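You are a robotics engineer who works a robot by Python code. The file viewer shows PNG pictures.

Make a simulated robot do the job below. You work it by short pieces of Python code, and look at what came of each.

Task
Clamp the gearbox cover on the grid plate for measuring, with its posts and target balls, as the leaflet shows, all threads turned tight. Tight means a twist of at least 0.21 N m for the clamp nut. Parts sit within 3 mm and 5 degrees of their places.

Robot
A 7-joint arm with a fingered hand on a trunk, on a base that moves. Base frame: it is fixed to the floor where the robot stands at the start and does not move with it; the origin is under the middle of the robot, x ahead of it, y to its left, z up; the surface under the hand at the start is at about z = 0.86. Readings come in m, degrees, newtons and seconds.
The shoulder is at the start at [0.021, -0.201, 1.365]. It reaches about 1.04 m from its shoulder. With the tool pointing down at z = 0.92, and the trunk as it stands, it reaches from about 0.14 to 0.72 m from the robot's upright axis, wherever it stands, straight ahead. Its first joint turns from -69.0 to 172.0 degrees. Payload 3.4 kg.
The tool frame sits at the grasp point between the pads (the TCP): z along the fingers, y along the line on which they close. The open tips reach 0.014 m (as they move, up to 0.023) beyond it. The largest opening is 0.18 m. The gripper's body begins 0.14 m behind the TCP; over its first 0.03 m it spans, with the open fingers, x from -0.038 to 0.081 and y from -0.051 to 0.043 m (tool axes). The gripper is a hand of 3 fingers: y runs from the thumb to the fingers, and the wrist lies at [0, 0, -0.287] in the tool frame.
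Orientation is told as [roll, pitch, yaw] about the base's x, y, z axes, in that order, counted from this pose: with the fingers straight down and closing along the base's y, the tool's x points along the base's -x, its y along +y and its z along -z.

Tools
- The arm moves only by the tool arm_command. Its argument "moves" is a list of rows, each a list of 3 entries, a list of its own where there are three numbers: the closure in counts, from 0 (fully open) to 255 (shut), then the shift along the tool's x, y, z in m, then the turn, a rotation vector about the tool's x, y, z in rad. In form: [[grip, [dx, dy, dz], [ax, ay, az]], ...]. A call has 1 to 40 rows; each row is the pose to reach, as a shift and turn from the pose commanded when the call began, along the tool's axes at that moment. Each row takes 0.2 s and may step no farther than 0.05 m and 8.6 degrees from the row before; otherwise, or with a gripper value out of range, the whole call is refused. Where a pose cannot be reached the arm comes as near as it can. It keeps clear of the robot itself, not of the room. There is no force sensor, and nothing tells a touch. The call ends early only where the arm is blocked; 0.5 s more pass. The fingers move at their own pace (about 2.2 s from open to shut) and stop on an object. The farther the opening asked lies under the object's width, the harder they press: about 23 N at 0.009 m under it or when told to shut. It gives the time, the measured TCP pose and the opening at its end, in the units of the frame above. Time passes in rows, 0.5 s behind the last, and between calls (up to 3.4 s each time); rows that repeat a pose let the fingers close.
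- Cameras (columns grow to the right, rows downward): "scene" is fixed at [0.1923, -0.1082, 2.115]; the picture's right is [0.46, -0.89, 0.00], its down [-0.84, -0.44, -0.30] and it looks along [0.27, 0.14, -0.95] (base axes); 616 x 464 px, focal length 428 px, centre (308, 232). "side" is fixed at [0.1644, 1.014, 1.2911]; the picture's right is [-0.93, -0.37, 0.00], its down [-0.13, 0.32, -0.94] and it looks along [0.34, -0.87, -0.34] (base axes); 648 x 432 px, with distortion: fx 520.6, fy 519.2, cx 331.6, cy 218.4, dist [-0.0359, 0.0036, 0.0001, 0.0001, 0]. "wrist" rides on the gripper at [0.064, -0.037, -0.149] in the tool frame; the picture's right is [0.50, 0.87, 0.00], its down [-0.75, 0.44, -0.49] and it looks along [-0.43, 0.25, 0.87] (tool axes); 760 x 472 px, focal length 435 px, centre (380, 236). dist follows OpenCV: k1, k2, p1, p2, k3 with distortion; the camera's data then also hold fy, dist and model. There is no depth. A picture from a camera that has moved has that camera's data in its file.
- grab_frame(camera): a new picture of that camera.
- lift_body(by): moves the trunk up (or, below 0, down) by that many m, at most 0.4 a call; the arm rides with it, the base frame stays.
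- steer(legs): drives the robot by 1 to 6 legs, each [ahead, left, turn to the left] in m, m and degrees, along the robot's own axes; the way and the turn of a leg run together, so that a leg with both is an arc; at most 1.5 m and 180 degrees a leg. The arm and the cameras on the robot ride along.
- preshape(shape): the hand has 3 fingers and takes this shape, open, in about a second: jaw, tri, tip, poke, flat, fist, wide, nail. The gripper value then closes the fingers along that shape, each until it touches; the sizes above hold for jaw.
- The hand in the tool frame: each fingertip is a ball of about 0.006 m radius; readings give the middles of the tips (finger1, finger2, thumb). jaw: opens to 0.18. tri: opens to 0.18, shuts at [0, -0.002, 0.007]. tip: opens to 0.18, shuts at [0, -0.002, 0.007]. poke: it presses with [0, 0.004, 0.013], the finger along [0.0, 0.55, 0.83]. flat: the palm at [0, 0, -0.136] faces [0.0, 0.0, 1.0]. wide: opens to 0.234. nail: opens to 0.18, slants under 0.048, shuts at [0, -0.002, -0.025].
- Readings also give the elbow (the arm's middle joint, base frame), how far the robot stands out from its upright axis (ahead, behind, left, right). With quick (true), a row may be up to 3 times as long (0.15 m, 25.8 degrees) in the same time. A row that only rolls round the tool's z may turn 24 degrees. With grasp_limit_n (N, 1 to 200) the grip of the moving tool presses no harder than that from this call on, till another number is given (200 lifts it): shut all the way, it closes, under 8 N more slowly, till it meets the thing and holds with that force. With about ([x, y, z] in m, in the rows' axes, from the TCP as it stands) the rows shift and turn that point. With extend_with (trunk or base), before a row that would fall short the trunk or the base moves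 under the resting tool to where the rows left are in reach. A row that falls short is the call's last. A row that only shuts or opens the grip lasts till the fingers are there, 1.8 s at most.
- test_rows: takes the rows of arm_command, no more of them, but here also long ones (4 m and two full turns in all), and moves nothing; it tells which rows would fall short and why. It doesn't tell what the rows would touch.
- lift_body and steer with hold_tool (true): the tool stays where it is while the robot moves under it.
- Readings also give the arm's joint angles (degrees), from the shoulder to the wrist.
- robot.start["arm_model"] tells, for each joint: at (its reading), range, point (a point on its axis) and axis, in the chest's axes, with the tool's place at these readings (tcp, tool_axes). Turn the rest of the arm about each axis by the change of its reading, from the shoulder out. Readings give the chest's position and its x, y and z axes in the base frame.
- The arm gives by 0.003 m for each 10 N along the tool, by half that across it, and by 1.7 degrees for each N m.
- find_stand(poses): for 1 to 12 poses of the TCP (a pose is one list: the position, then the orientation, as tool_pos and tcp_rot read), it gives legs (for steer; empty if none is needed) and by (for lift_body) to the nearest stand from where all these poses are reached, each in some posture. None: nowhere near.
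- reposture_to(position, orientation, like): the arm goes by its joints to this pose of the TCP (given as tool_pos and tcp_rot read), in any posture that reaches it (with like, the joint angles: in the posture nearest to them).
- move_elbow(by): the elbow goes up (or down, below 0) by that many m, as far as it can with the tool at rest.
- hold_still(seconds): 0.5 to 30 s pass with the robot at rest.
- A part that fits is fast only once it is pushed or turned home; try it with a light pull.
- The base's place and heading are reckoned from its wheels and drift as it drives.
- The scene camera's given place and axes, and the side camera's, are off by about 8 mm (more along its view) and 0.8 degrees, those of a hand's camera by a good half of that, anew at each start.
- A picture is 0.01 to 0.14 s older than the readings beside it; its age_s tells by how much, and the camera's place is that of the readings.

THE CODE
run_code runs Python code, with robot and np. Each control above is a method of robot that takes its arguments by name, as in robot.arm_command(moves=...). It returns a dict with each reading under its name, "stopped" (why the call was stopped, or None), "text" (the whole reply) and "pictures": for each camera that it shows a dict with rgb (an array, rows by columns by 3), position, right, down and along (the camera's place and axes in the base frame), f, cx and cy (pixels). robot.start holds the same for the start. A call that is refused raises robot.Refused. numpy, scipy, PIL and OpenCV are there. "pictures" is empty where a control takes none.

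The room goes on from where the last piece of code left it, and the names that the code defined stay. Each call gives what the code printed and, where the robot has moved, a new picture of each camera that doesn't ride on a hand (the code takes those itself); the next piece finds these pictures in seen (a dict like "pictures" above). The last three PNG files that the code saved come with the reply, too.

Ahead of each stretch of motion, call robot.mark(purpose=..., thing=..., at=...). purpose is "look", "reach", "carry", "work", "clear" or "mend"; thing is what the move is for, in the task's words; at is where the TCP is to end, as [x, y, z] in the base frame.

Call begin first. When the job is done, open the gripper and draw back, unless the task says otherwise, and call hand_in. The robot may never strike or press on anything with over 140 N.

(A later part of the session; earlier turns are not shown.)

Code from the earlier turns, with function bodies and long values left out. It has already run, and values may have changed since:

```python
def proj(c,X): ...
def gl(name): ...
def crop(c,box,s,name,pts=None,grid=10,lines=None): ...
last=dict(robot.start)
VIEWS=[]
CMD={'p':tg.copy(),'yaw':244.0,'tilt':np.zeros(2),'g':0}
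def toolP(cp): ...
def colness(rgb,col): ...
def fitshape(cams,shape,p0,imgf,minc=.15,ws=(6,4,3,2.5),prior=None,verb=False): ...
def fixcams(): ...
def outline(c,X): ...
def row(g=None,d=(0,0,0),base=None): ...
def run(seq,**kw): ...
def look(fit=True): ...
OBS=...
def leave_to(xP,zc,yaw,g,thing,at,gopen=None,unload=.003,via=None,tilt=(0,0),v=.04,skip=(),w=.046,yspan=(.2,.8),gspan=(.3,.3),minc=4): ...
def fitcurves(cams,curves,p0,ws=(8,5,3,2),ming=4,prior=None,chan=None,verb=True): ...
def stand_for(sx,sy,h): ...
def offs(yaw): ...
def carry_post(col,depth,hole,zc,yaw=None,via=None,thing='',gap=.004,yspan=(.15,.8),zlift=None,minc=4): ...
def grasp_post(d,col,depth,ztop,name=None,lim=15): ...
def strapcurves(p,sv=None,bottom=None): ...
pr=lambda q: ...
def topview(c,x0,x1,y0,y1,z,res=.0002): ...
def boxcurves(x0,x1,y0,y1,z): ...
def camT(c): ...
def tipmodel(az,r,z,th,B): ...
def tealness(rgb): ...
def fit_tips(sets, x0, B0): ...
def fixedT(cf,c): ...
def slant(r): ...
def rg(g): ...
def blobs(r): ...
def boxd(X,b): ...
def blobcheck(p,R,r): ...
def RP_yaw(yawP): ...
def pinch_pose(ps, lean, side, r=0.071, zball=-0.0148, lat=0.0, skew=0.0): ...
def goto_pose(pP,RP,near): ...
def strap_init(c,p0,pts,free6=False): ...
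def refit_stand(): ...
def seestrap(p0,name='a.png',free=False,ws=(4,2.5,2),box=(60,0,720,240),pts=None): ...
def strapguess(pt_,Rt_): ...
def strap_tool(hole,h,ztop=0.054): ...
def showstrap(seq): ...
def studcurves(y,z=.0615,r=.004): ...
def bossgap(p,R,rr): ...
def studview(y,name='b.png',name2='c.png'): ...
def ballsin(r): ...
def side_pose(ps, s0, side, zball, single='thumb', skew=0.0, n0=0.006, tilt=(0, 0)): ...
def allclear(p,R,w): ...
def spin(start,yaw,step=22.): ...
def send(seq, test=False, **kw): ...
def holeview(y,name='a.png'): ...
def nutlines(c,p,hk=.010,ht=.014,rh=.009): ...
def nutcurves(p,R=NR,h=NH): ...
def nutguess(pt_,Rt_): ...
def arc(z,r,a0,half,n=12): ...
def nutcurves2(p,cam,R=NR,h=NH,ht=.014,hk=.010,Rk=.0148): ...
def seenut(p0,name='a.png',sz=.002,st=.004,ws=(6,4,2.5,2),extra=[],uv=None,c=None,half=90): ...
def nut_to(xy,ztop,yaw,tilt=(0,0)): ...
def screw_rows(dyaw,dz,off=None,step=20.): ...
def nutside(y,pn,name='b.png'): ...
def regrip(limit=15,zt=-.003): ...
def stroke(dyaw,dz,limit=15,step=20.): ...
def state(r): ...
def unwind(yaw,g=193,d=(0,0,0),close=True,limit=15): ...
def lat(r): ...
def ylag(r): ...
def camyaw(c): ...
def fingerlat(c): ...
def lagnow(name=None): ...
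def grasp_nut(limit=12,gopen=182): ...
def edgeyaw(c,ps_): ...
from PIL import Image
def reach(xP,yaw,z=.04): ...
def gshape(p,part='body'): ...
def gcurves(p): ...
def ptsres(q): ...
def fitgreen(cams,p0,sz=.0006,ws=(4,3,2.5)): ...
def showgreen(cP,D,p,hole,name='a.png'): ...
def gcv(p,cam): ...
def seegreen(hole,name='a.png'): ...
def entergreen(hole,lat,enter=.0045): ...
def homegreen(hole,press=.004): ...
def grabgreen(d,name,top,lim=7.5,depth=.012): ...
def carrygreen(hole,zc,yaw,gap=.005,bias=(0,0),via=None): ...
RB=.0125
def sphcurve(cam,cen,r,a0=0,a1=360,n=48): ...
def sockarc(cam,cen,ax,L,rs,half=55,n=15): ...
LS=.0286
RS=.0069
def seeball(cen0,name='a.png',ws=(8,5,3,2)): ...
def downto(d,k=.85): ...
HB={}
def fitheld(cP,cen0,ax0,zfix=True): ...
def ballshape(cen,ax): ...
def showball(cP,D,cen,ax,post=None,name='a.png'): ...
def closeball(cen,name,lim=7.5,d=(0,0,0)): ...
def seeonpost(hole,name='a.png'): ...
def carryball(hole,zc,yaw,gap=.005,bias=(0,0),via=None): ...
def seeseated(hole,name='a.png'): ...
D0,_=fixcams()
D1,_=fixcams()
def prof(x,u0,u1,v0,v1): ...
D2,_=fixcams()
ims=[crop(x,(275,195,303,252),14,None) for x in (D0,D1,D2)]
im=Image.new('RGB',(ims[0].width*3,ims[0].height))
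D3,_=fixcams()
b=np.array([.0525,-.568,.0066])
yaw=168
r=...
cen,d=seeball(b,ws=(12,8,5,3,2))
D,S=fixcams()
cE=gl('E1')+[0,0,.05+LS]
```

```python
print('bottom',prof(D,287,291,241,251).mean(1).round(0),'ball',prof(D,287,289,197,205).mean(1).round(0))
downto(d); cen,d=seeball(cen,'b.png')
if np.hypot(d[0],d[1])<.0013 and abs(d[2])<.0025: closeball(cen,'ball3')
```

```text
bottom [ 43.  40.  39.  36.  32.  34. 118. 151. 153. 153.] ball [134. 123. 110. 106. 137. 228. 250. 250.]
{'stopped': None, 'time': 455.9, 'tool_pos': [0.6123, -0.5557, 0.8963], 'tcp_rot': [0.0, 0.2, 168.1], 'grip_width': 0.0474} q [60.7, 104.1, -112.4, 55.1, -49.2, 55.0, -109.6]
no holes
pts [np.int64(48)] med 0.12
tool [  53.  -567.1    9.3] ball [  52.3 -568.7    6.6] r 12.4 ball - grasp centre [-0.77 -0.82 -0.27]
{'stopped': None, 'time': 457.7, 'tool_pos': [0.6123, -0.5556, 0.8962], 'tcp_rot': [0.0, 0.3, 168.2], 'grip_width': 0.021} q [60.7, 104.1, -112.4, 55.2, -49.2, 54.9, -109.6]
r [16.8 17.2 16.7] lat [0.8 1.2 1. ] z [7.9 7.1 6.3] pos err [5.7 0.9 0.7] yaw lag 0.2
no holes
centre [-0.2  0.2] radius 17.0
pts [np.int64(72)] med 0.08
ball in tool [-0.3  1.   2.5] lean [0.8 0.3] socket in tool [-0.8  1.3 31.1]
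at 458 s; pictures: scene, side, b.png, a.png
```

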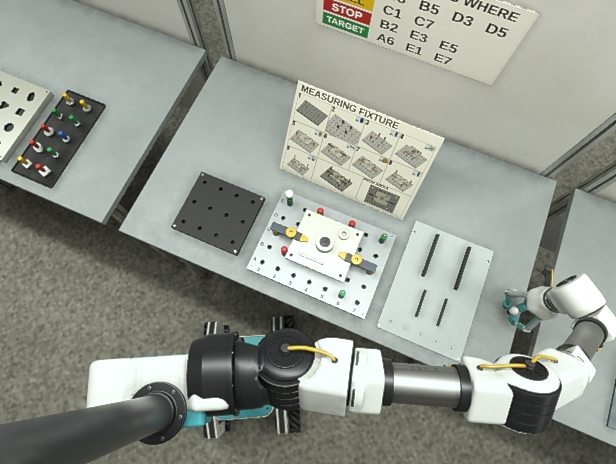

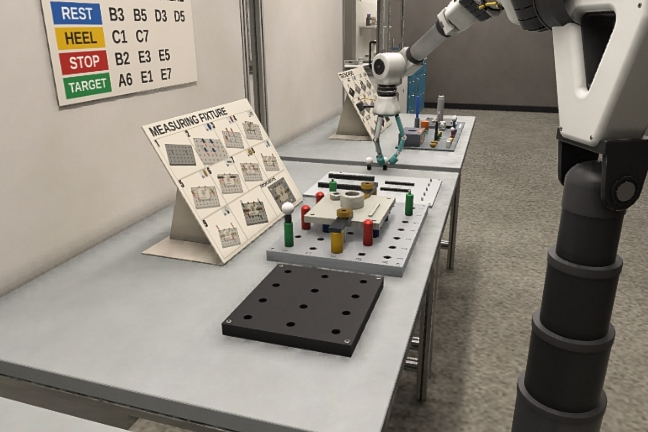

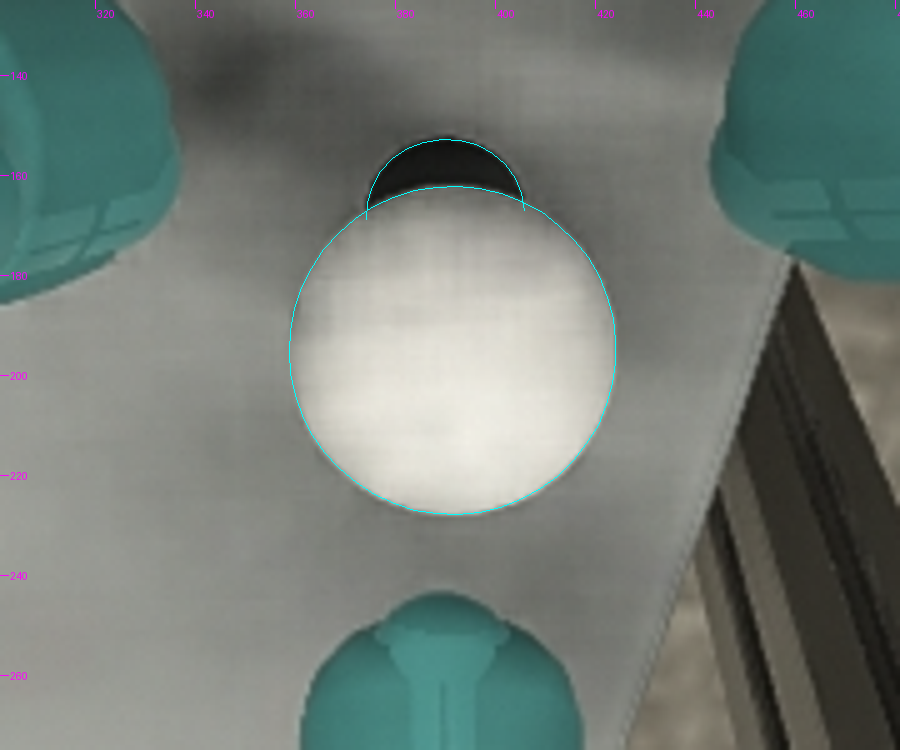

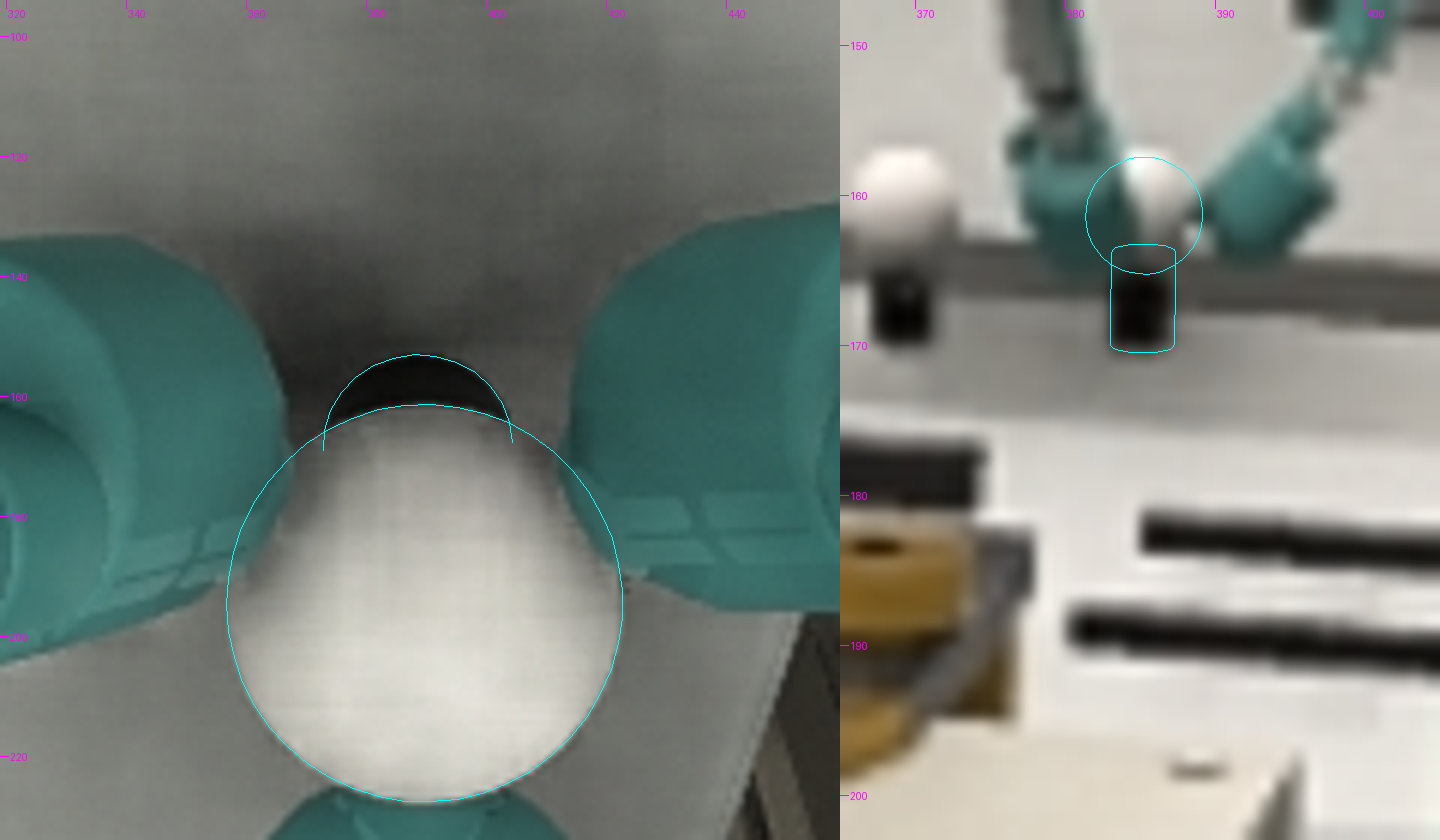

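```python
carryball('A6',.112,178,gap=.003,bias=(0,0))
```

```text
clearance ('ball2', 22.7, 0) 20
{'stopped': None, 'time': 462.8, 'tool_pos': [0.4198, -0.1019, 0.9831], 'tcp_rot': [-0.1, 0.0, 178.1], 'grip_width': 0.0227} q [45.7, 105.8, -68.5, 139.6, -99.9, 67.6, -17.8]
holes 4 rms 0.102 tool shift mm [0.2 1.7 0.4]
pts [np.int64(58)] med 0.12
edge pts [65] med res 0.29
tool [-98.5 -96.4  94.9] ball [-99.1 -97.7  92.4] lean [ 0.  -9.7] | post top [-100.5  -99.9   50. ] lean [ 0.  -0.1] | pin-socket [-1.38 -7.02 -4.22]
r [16.1 18.1 15.5] lat [-0.4  0.1  0.3] z [6.8 6.7 5.9] pos err [ 2.9 -0.5  0.9] yaw lag 0.1
at 463 s; pictures: scene, side, a.png
```

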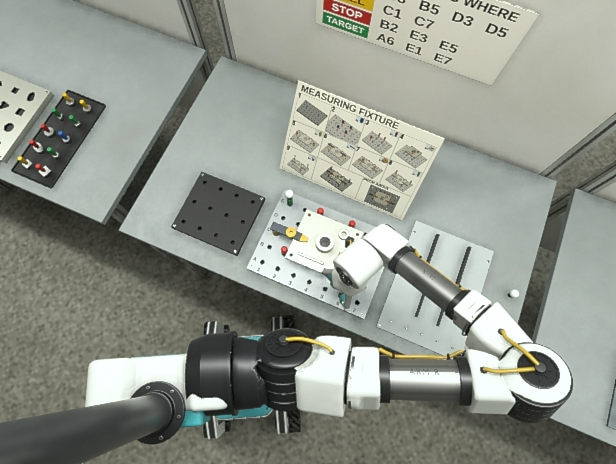

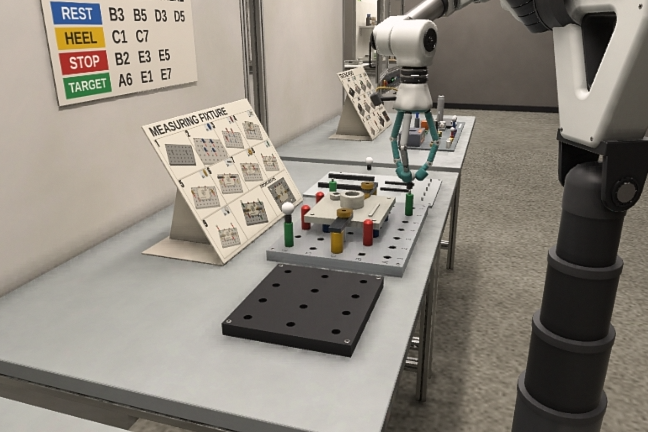

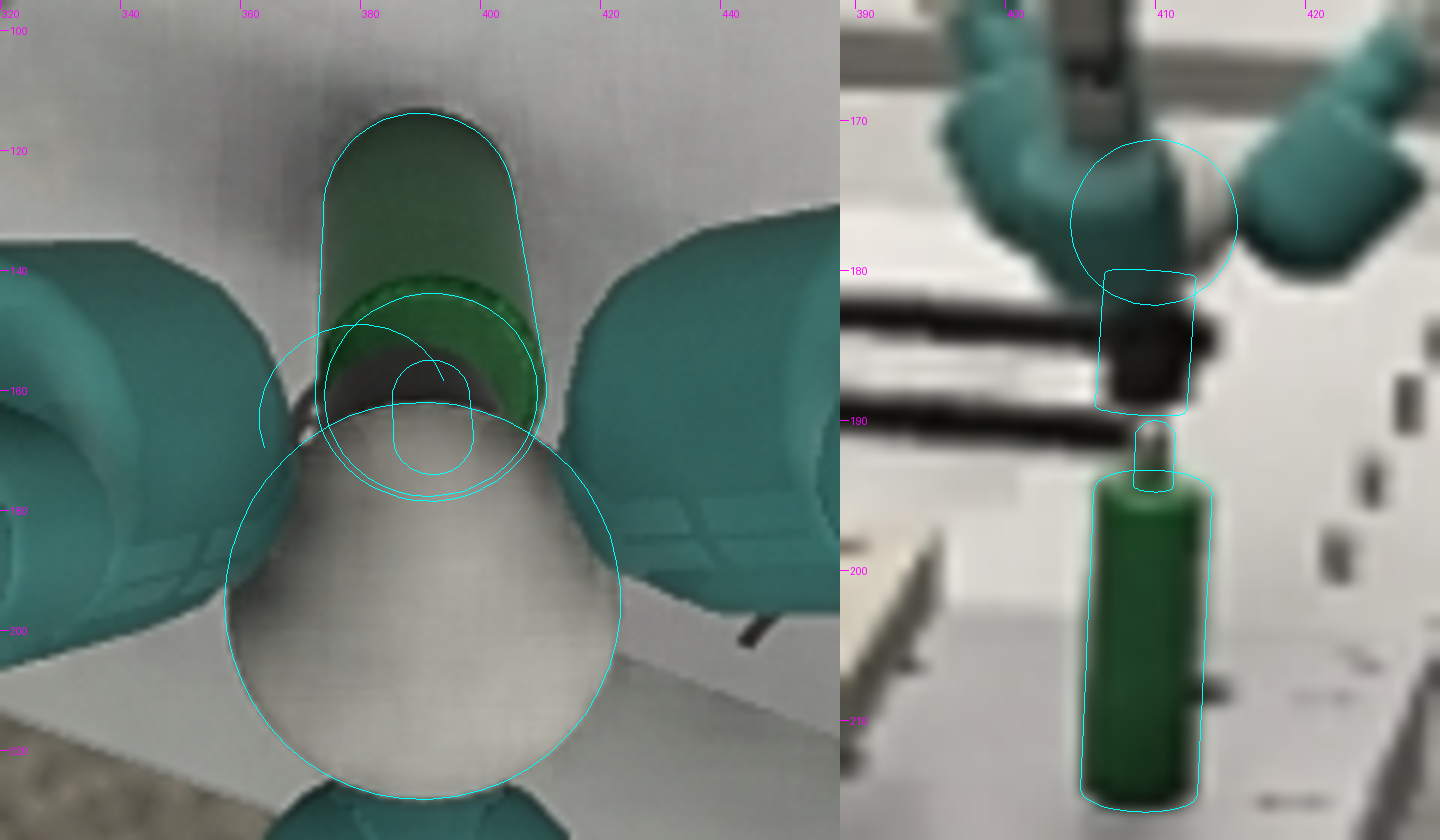

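```python
def fitheld(cP,cen0,ax0,green=False):
    z=cen0[2]
    q=fitcurves([cP],lambda q,i:[sphcurve(cP,np.r_[q[:2],z],RB,n=96)],cen0[:2],ws=(6,4,3,2),ming=3,verb=False); cen=np.r_[q,z]
    ch=(lambda a:100*colness(a,'green')) if green else None
    a=fitcurves([cP],lambda q,i:[sockarc(cP,cen,np.array([q[0]*40,q[1]*40,1.]),LS,RS,58,21)],ax0[:2]/ax0[2]/40,ws=(3,2.5,2) if green else (6,4,3,2),ming=3,chan=ch,prior=lambda q:(q-ax0[:2]/ax0[2]/40)/.002)
    ax=np.array([a[0]*40,a[1]*40,1.]); return cen,ax/np.linalg.norm(ax)
def seeonpost(hole,name='a.png'):
    h=gl(hole); c=look(); cP=c['P']; pt_,Rt_=toolP(cP); D,S=fixcams()
    cen,ax=fitheld(cP,pt_+Rt_@HB['cin'],Rt_@HB['ain'],True); HB.update(cin=Rt_.T@(cen-pt_),ain=Rt_.T@ax,pt=pt_,cen=cen,ax=ax)
    p0=np.r_[h+[0,0,.05],0,0]
    post=fitshape([cP],gshape,p0,lambda a:colness(a,'green'),minc=.10,ws=(6,4,3,2.5),prior=lambda q:np.r_[(q[2]-.05)/.00005,q[3:5]/.0003],verb=True)
    pin=post[:3]+np.array([post[3]*20,post[4]*20,1])*.010; sock=cen-ax*LS; HB.update(pin=pin,sock=sock,post=post)
    showball(cP,D,cen,ax,post,name)
    print('tool',(pt_*1e3).round(1),'ball',(cen*1e3).round(1),'lean',np.degrees(ax[:2]).round(1),'| post top',(post[:3]*1e3).round(1),'lean',np.degrees(post[3:5]*20).round(1),'| pin-socket',((pin-sock)*1e3).round(2)); state(last)
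HB['ain']=np.array([0.01,-0.01,-1.])
seeonpost('A6')
```

```text
holes 4 rms 0.102 tool shift mm [0.2 1.7 0.4]
pts [np.int64(21)] med 0.16
edge pts [64] med res 0.28
tool [-98.5 -96.4  94.9] ball [-99.1 -97.7  92.4] lean [ 0.6 -1.3] | post top [-100.4  -99.9   50. ] lean [ 0.  -0.1] | pin-socket [-1.02 -2.83 -3.82]
r [16.1 18.1 15.5] lat [-0.4  0.1  0.3] z [6.8 6.7 5.9] pos err [ 2.9 -0.5  0.9] yaw lag 0.1
at 463 s; pictures: a.png
```

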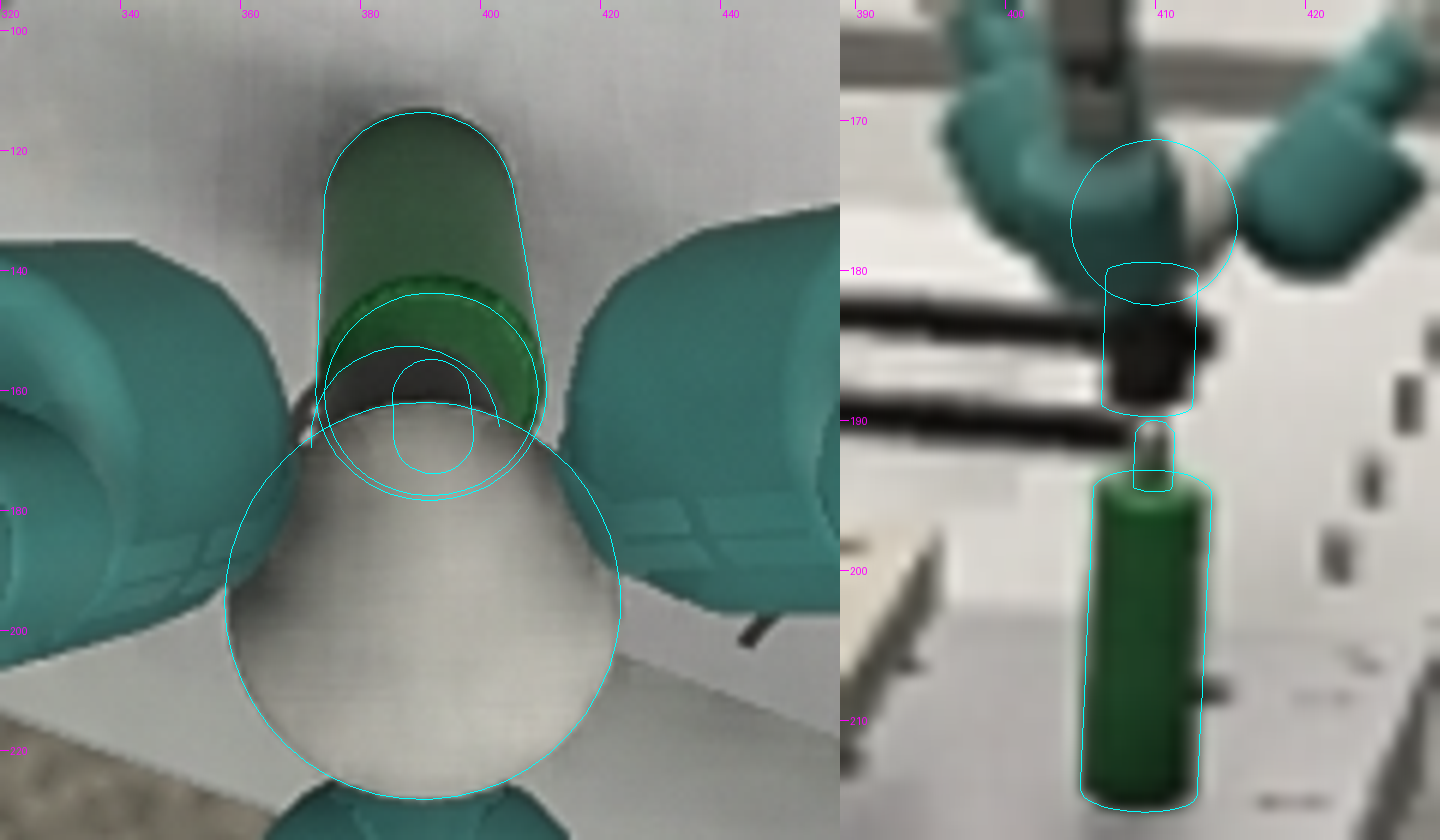

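```python
run([row(d=(-.0005,-.001,-.001)),row(d=(-.0007,-.0016,-.002))]); seeonpost('A6')
```

```text
{'stopped': None, 'time': 463.5, 'tool_pos': [0.4188, -0.1028, 0.9806], 'tcp_rot': [-0.1, 0.0, 178.1], 'grip_width': 0.0223} q [45.4, 106.2, -69.1, 139.6, -100.4, 66.7, -18.1]
holes 4 rms 0.096 tool shift mm [-1.   0.8  0.3]
pts [np.int64(21)] med 0.13
edge pts [76] med res 0.29
tool [-99.6 -99.1  92.1] ball [-100.3 -100.1   89.5] lean [-0.  -0.6] | post top [-100.4  -99.9   50. ] lean [-0.  -0.1] | pin-socket [-0.16 -0.13 -0.92]
r [16.7 17.1 15.5] lat [1.2 0.2 0.3] z [7.2 6.5 5.9] pos err [2.4 0.2 0.4] yaw lag 0.1
at 463 s; pictures: scene, side, a.png
```

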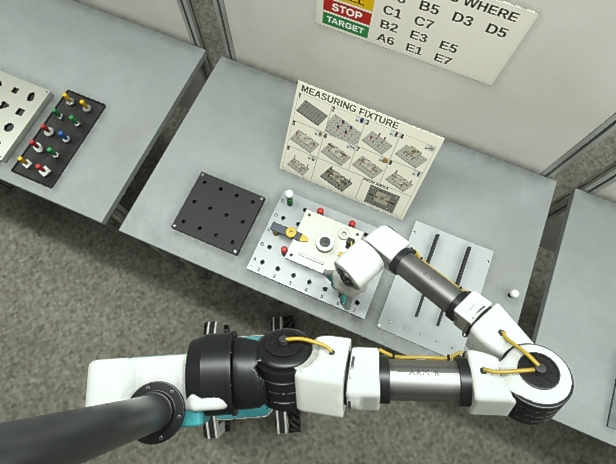

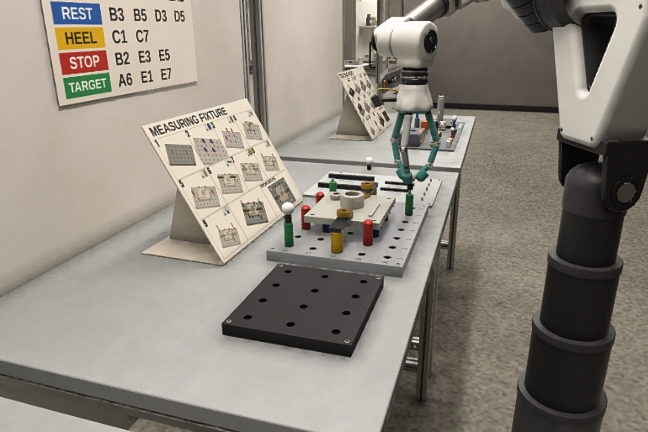

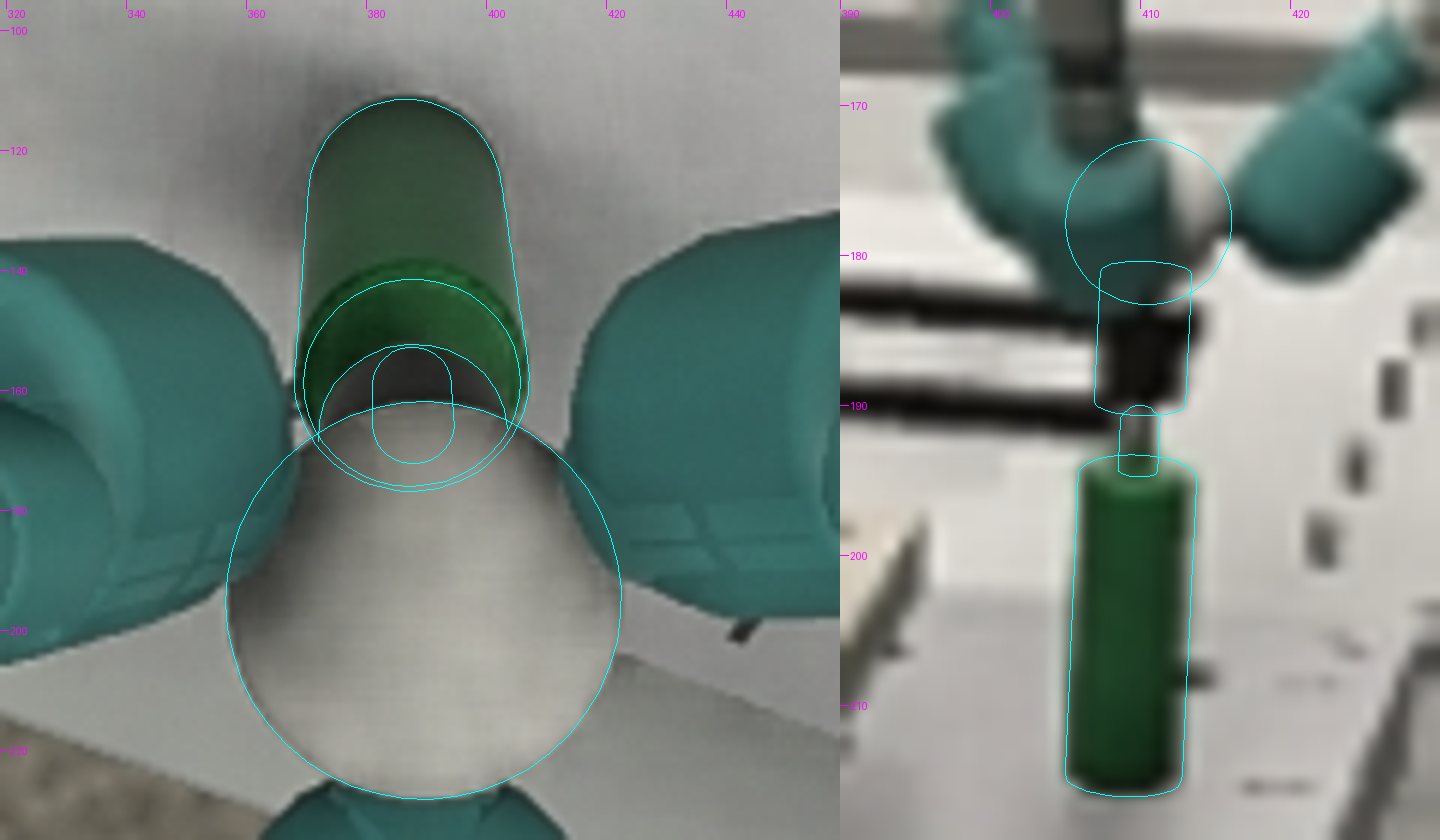

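```python
def slideball(hole,dz,lat=(0,0)):
    robot.mark(purpose='work',thing='target ball onto post '+hole,at=(CMD['p']+[0,0,-dz-.005]).round(3).tolist())
    z0=HB['pt'][2]; e0=last['tool_pos'][2]-CMD['p'][2]; c0=HB['cin'].copy()
    run([row(d=(lat[0],lat[1],-dz*k)) for k in(.3,.62,1)]); seeonpost(hole)
    sh=HB['pt'][2]-(z0-dz); e=last['tool_pos'][2]-CMD['p'][2]-e0; mv=np.linalg.norm(HB['cin']-c0)
    print('short',round(sh*1e3,1),'by readings',round(e*1e3,1),'ball moved in hand',round(mv*1e3,1))
    return min(sh,e)<.0015 and mv<.0015 and np.hypot(*(HB['pin']-HB['sock'])[:2])<.002
def pressball(hole,rest,press=.0055):
    l=(gl(hole)-HB['cen'])*.6; l[2]=0
    r=run([row(d=l*f+[0,0,z]) for f,z in((.6,-rest*.6),(1,-rest-.001),(1,-rest-press))],grasp_limit_n=13); state(r); seeseated(hole,'b.png')
if slideball('A6',.007): pressball('A6',HB['cen'][2]+.001-.0786)
```

```text
{'stopped': None, 'time': 464.4, 'tool_pos': [0.42, -0.1036, 0.9723], 'tcp_rot': [-0.1, -0.1, 178.1], 'grip_width': 0.0223} q [44.8, 105.6, -69.8, 139.1, -101.4, 66.0, -17.9]
holes 4 rms 0.104 tool shift mm [-0.2  1.3 -0.4]
pts [np.int64(21)] med 0.14
edge pts [63] med res 0.16
tool [-99.1 -99.7  84.4] ball [ -99.8 -100.7   81.9] lean [ 0.2 -0.5] | post top [-100.4 -100.2   50. ] lean [0. 0.] | pin-socket [-0.51  0.23  6.68]
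r [16.7 17.1 15.5] lat [1.2 0.2 0.3] z [7.2 6.5 5.9] pos err [ 3.6 -0.6 -0.9] yaw lag 0.1
short -0.6 by readings -1.3 ball moved in hand 0.0
{'stopped': None, 'time': 465.4, 'tool_pos': [0.4189, -0.1026, 0.9673], 'tcp_rot': [-0.1, 0.1, 178.1], 'grip_width': 0.0225} q [44.3, 105.0, -70.3, 138.9, -102.6, 65.5, -17.2]
r [15.3 17.1 15.5] lat [1.  0.2 0.3] z [6.9 6.5 5.9] pos err [2.7 0.1 4. ] yaw lag 0.1
holes 4 rms 0.114 tool shift mm [ 0.5  0.8 -0.1]
tool [-99.8 -98.9  79.2] ball by grip [-100.5  -99.8   76.7]
at 465 s; pictures: scene, side, a.png, b.png
```

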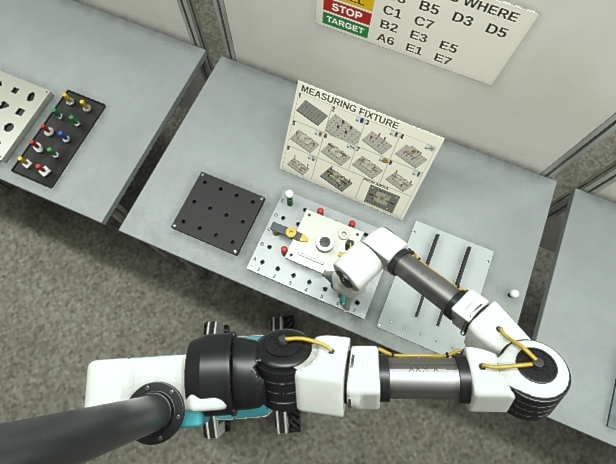

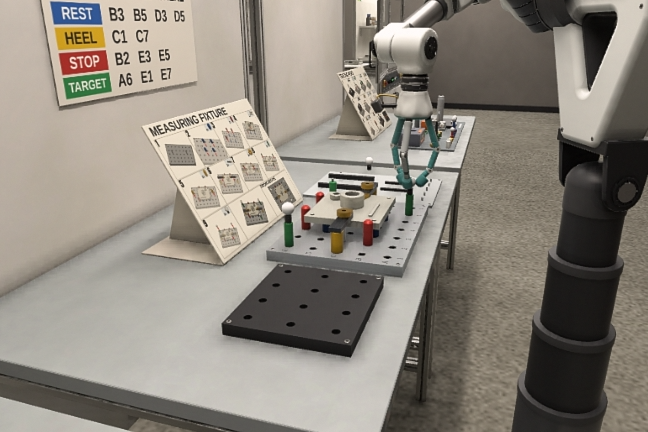

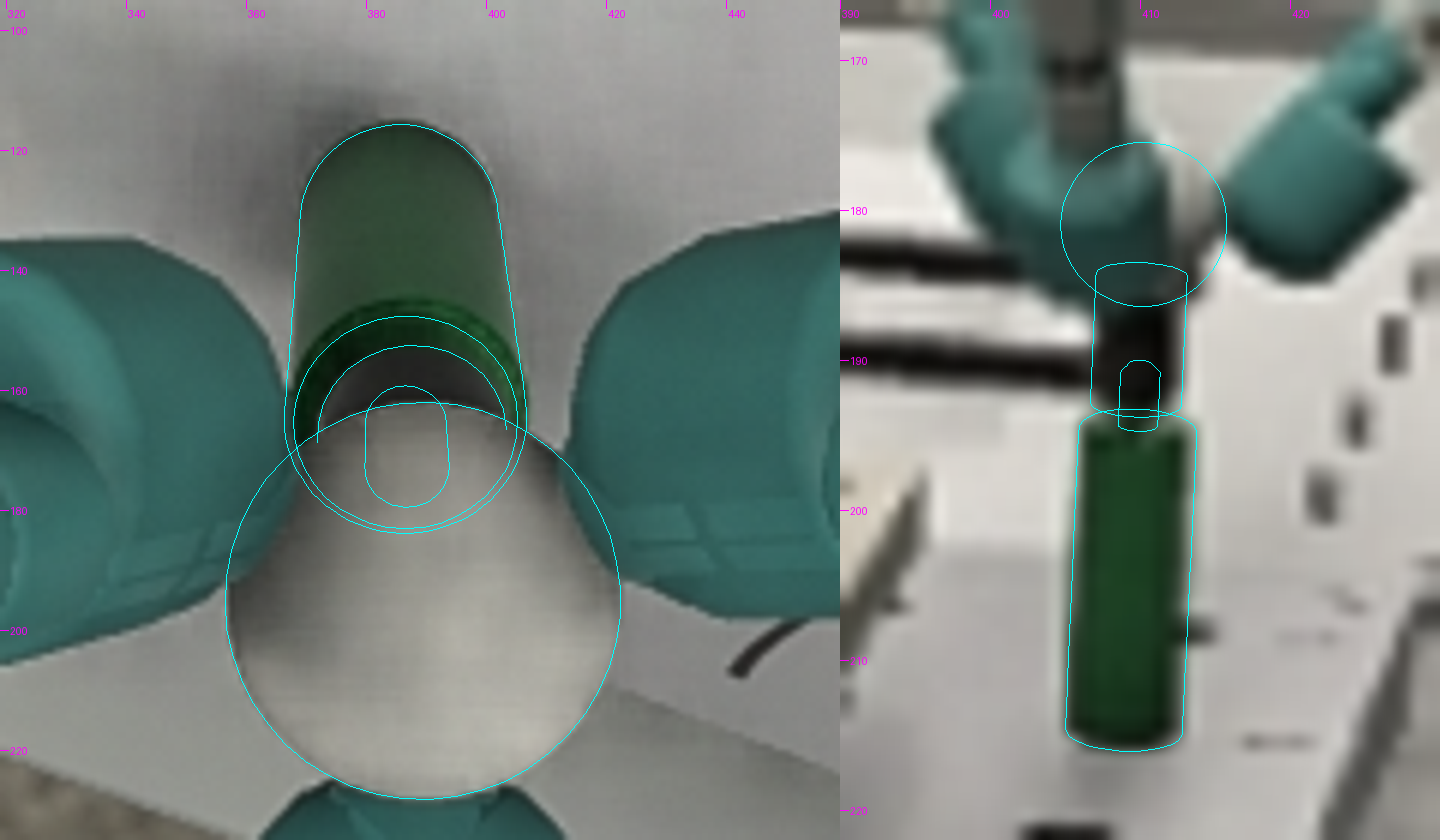

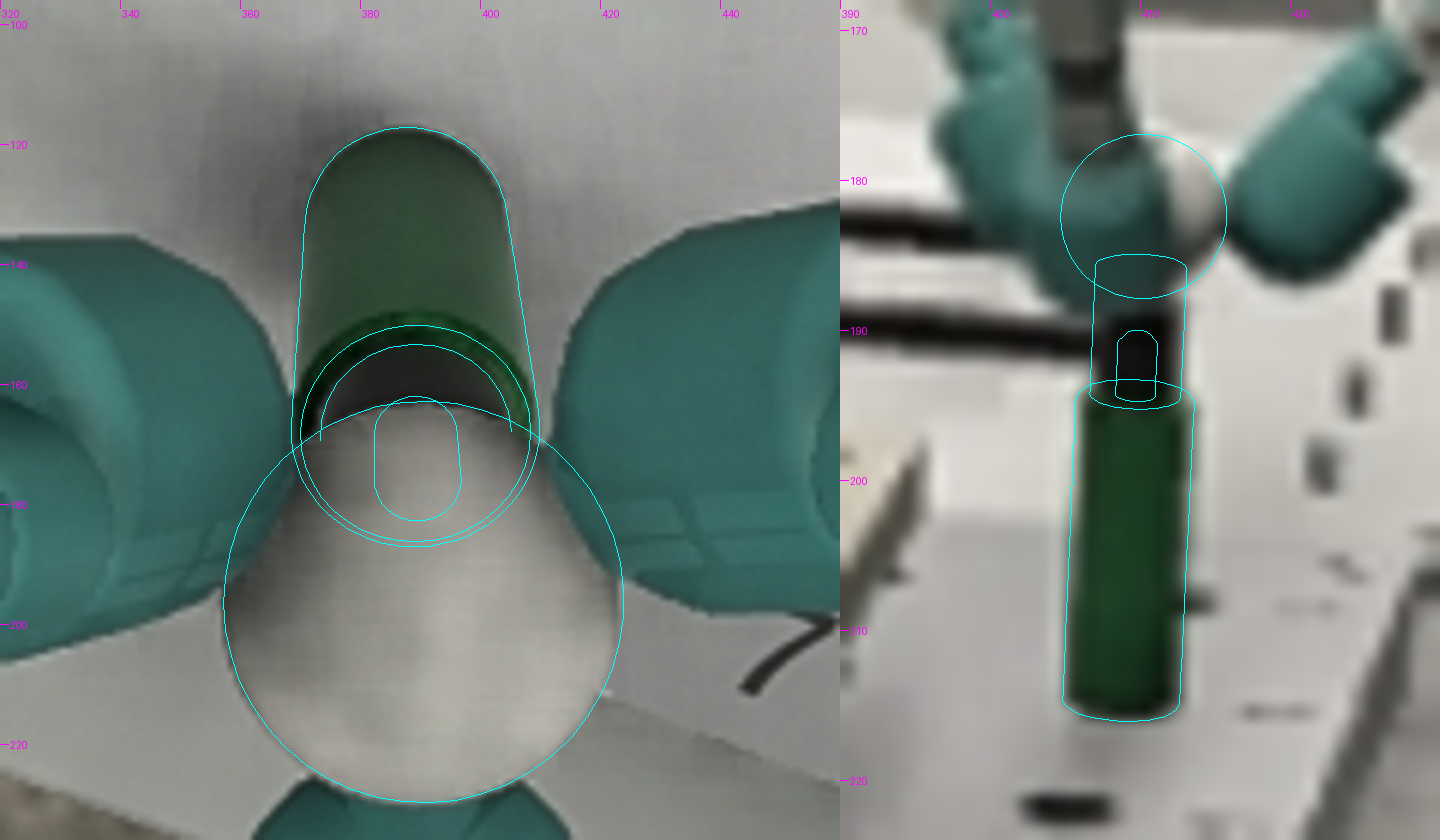

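```python
r=run([row(d=(0,0,-.002))]); state(r); seeseated('A6','b.png')
OBS['A6']=(-.1,-.1,.0125,.0915)
b=np.array([.1012,-.5568,.0066]); yaw=160
r=leave_to(np.r_[b[:2]+[-.002,-.002],.037]+offs(yaw),.120,yaw,190,('target ball on post A6','target ball'),b,unload=.0055,skip=('A6','ball2'),v=.045)
cen,d=seeball(b,ws=(12,8,5,3,2))
```

```text
{'stopped': None, 'time': 465.9, 'tool_pos': [0.419, -0.1026, 0.9668], 'tcp_rot': [-0.1, 0.1, 178.1], 'grip_width': 0.0228} q [44.2, 105.0, -70.3, 138.8, -102.6, 65.4, -17.3]
r [14.9 17.1 14.7] lat [ 0.3  0.2 -0.5] z [6.2 6.5 5.8] pos err [2.8 0.1 5.5] yaw lag 0.1
holes 4 rms 0.133 tool shift mm [0.6 0.9 0.1]
tool [-99.7 -98.7  78.9] ball by grip [-100.4  -99.6   76.4]
clearance ('cover', 30.6, 0) 18
{'stopped': None, 'time': 467.2, 'tool_pos': [0.4201, -0.1039, 0.9668], 'tcp_rot': [-0.1, 0.0, 178.1], 'grip_width': 0.0467} q [44.1, 104.9, -70.2, 138.8, -102.6, 65.5, -17.2]
{'stopped': None, 'time': 471.1, 'tool_pos': [0.6606, -0.5407, 0.9256], 'tcp_rot': [0.1, 0.3, 160.2], 'grip_width': 0.0469} q [52.6, 100.3, -98.6, 49.5, -51.9, 61.2, -99.2]
no holes
pts [np.int64(48)] med 0.2
tool [ 103.6 -557.5   38.1] ball [ 102.7 -557.6    6.6] r 12.29 ball - grasp centre [ -0.85   0.7  -29.1 ]
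at 471 s; pictures: scene, side, b.png, a.png
```

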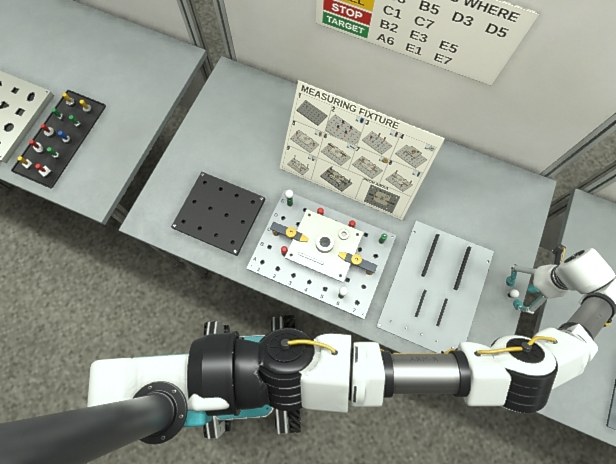

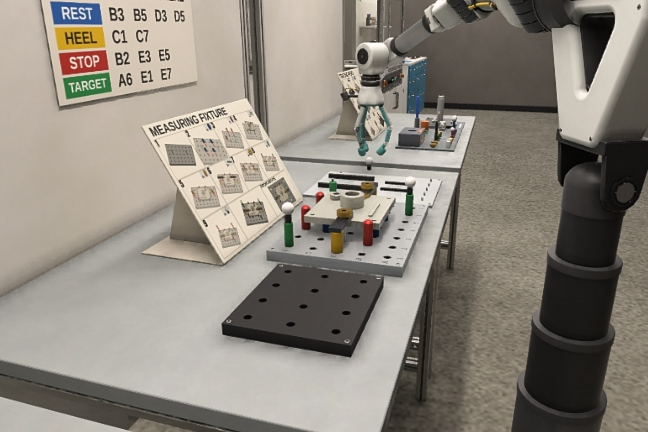

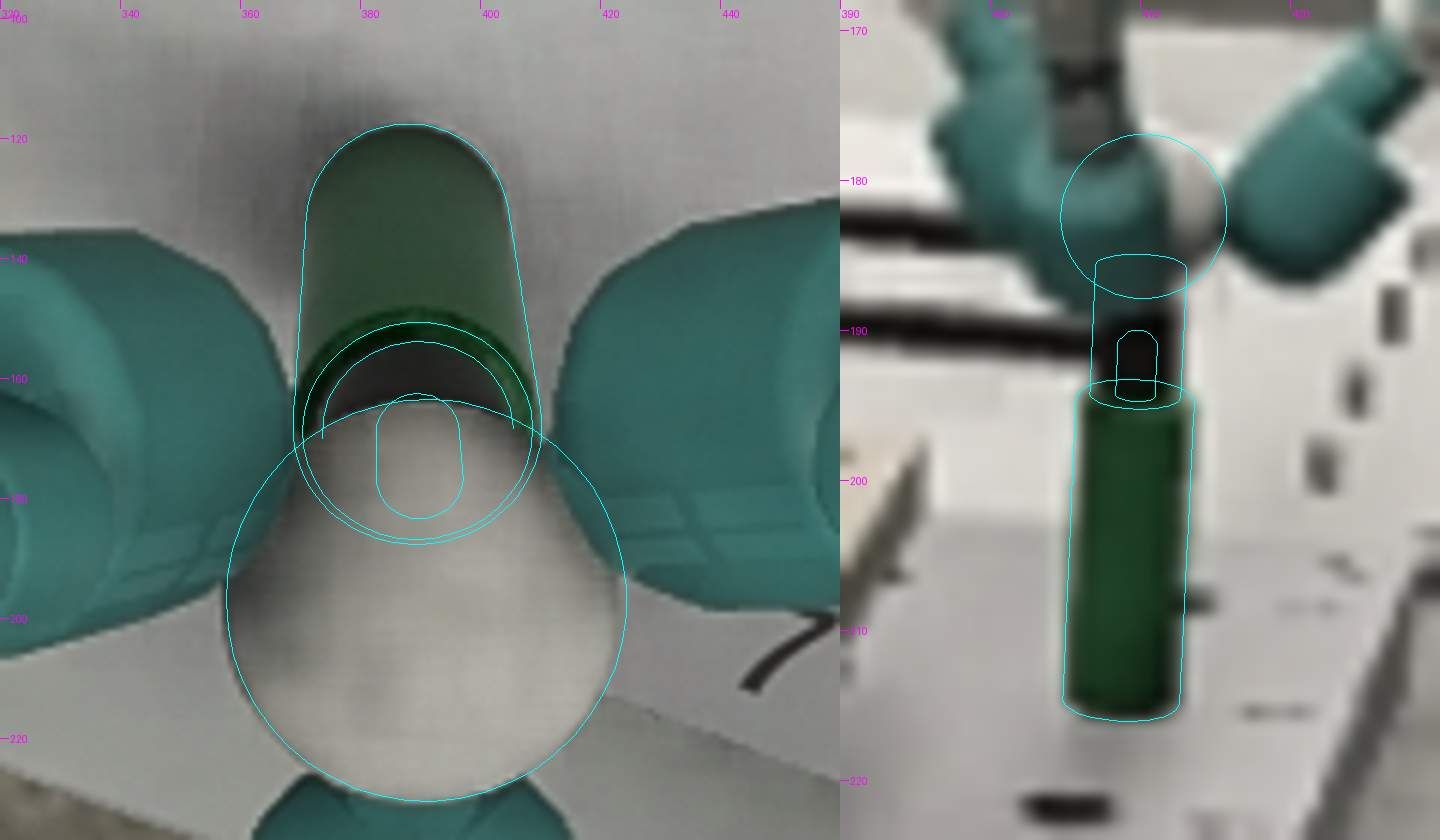

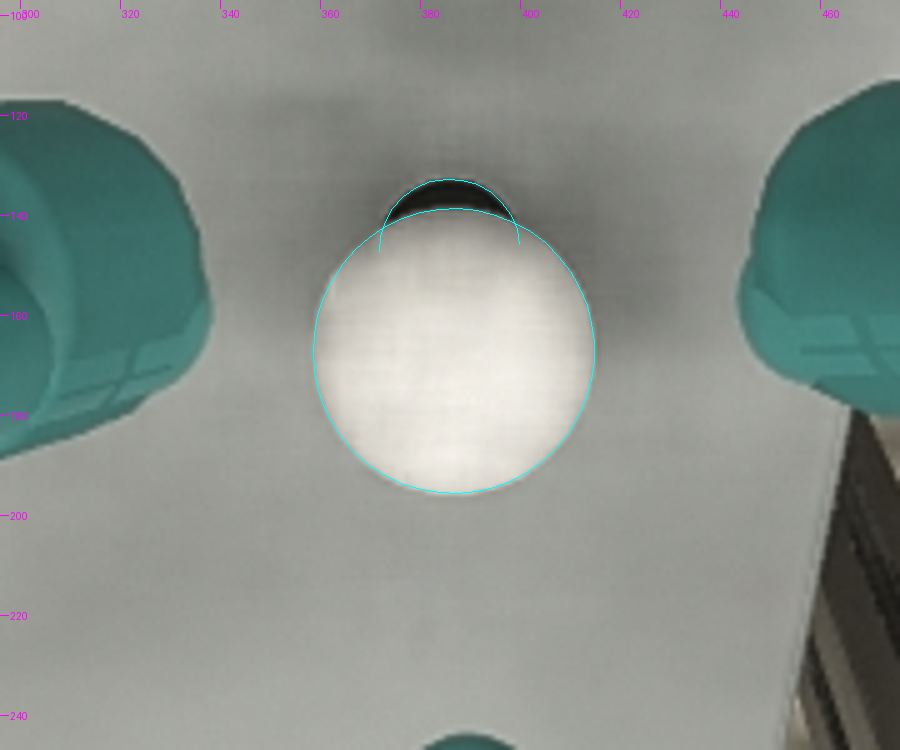

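```python
downto(d+[-.0005,-.0003,0]); cen,d=seeball(cen,'b.png')
if np.hypot(d[0],d[1])<.0013 and abs(d[2])<.0025: closeball(cen,'ball2')
```

```text
{'stopped': None, 'time': 472.2, 'tool_pos': [0.6588, -0.5408, 0.8949], 'tcp_rot': [0.0, 0.3, 160.2], 'grip_width': 0.0469} q [51.6, 97.7, -103.8, 48.0, -46.1, 57.4, -101.6]
no holes
pts [np.int64(48)] med 0.18
tool [ 100.  -557.9    8. ] ball [ 100.2 -558.2    6.6] r 12.39 ball - grasp centre [0.15 0.51 0.97]
{'stopped': None, 'time': 475.2, 'tool_pos': [0.6591, -0.5398, 0.8962], 'tcp_rot': [0.1, 0.3, 160.2], 'grip_width': 0.0241} q [51.6, 98.0, -103.5, 48.6, -46.6, 57.3, -101.2]
r [16.9 13.8 18.1] lat [-0.6  0.2 -1. ] z [6.9 7.3 5.6] pos err [5.9 0.6 0.3] yaw lag 0.2
no holes
centre [ 1.8 -2. ] radius 16.4
pts [np.int64(18)] med 0.09
ball in tool [ 1.4 -0.9  1.3] lean [2.4 0.3] socket in tool [ 0.1 -0.3 29.8]
at 475 s; pictures: scene, side, b.png, a.png
```

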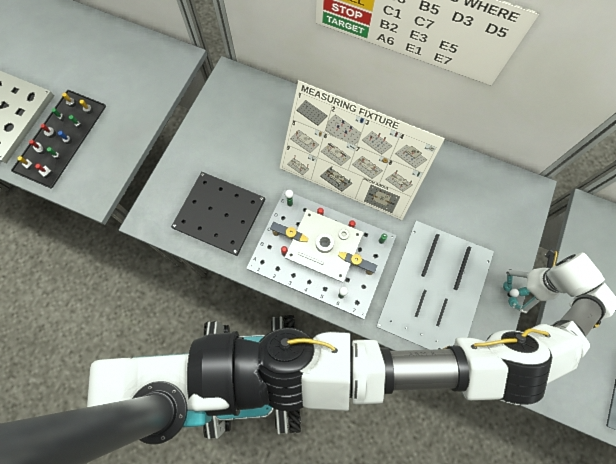

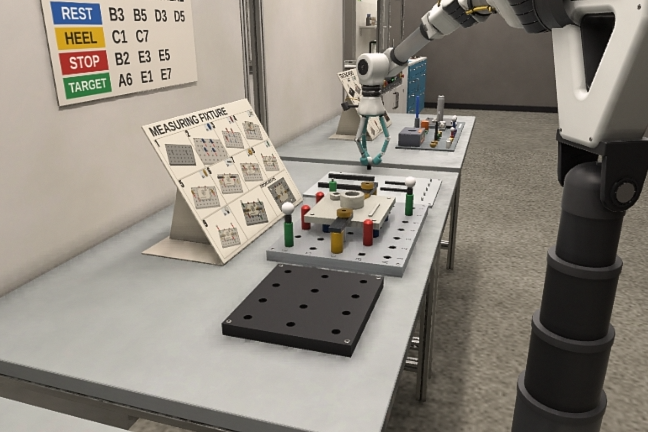

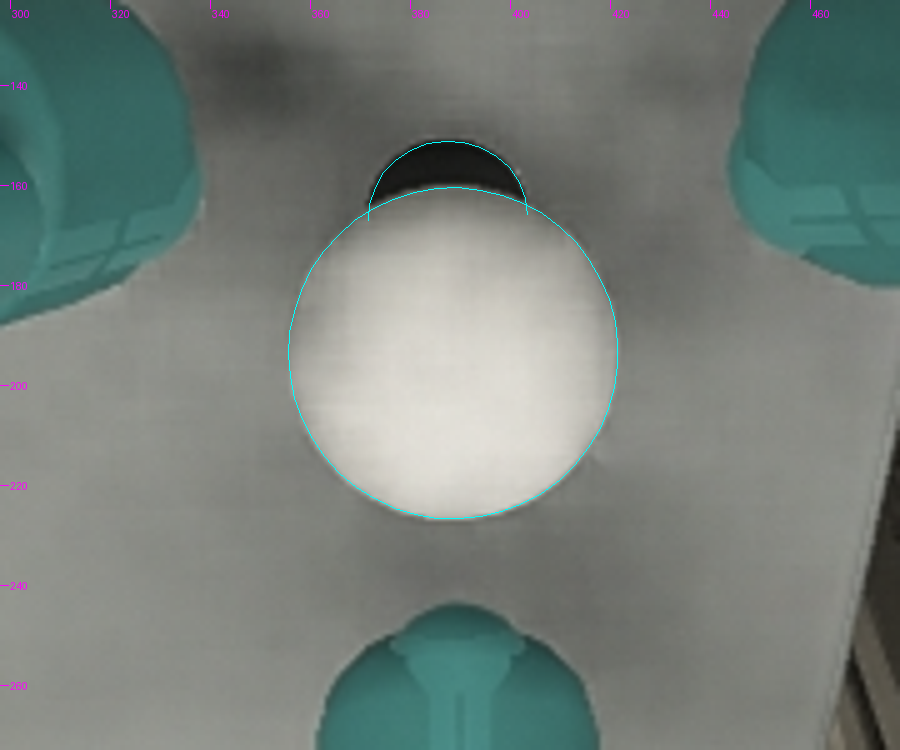

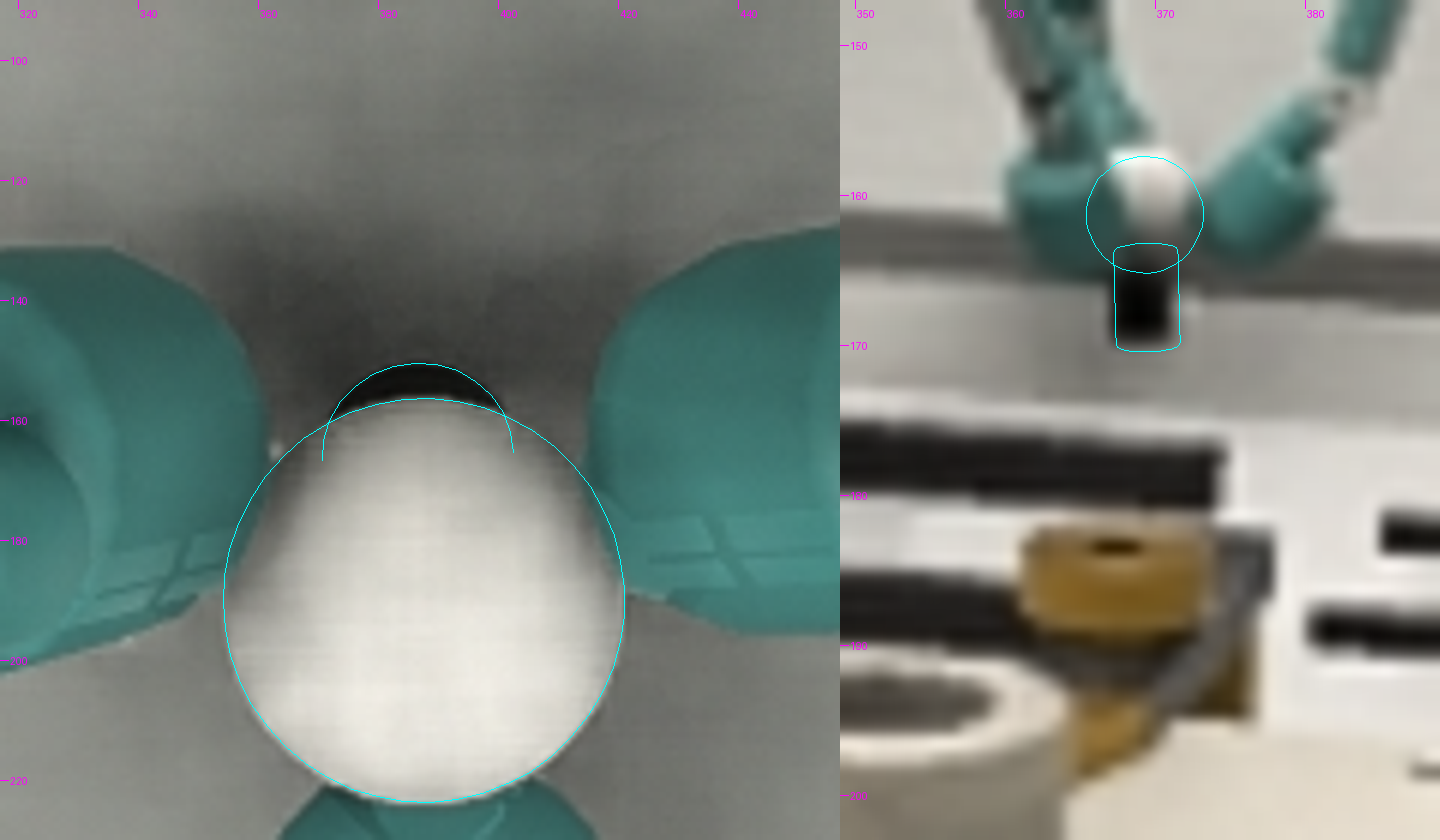

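```python
carryball('E7',.112,150,gap=.003,bias=(-.002,-.002))
```

```text
clearance ('cover', 53.5, 16) 17
{'stopped': None, 'time': 479.9, 'tool_pos': [0.6225, -0.1367, 0.9818], 'tcp_rot': [-0.3, 0.0, 150.4], 'grip_width': 0.0246} q [49.4, 94.0, -64.0, 104.2, -91.3, 74.8, -17.2]
no holes
pts [np.int64(21)] med 0.19
edge pts [77] med res 0.27
tool [ 100.6 -150.4   93.1] ball [ 102.5 -150.1   91.8] lean [ 2.8 -0. ] | post top [  99.1 -150.8   50. ] lean [0.  0.2] | pin-socket [-1.94 -0.7  -3.24]
r [16.9 13.8 18.1] lat [-0.6  0.2 -1. ] z [6.9 7.3 5.6] pos err [4.8 0.5 0.9] yaw lag 0.4
at 480 s; pictures: scene, side, a.png
```

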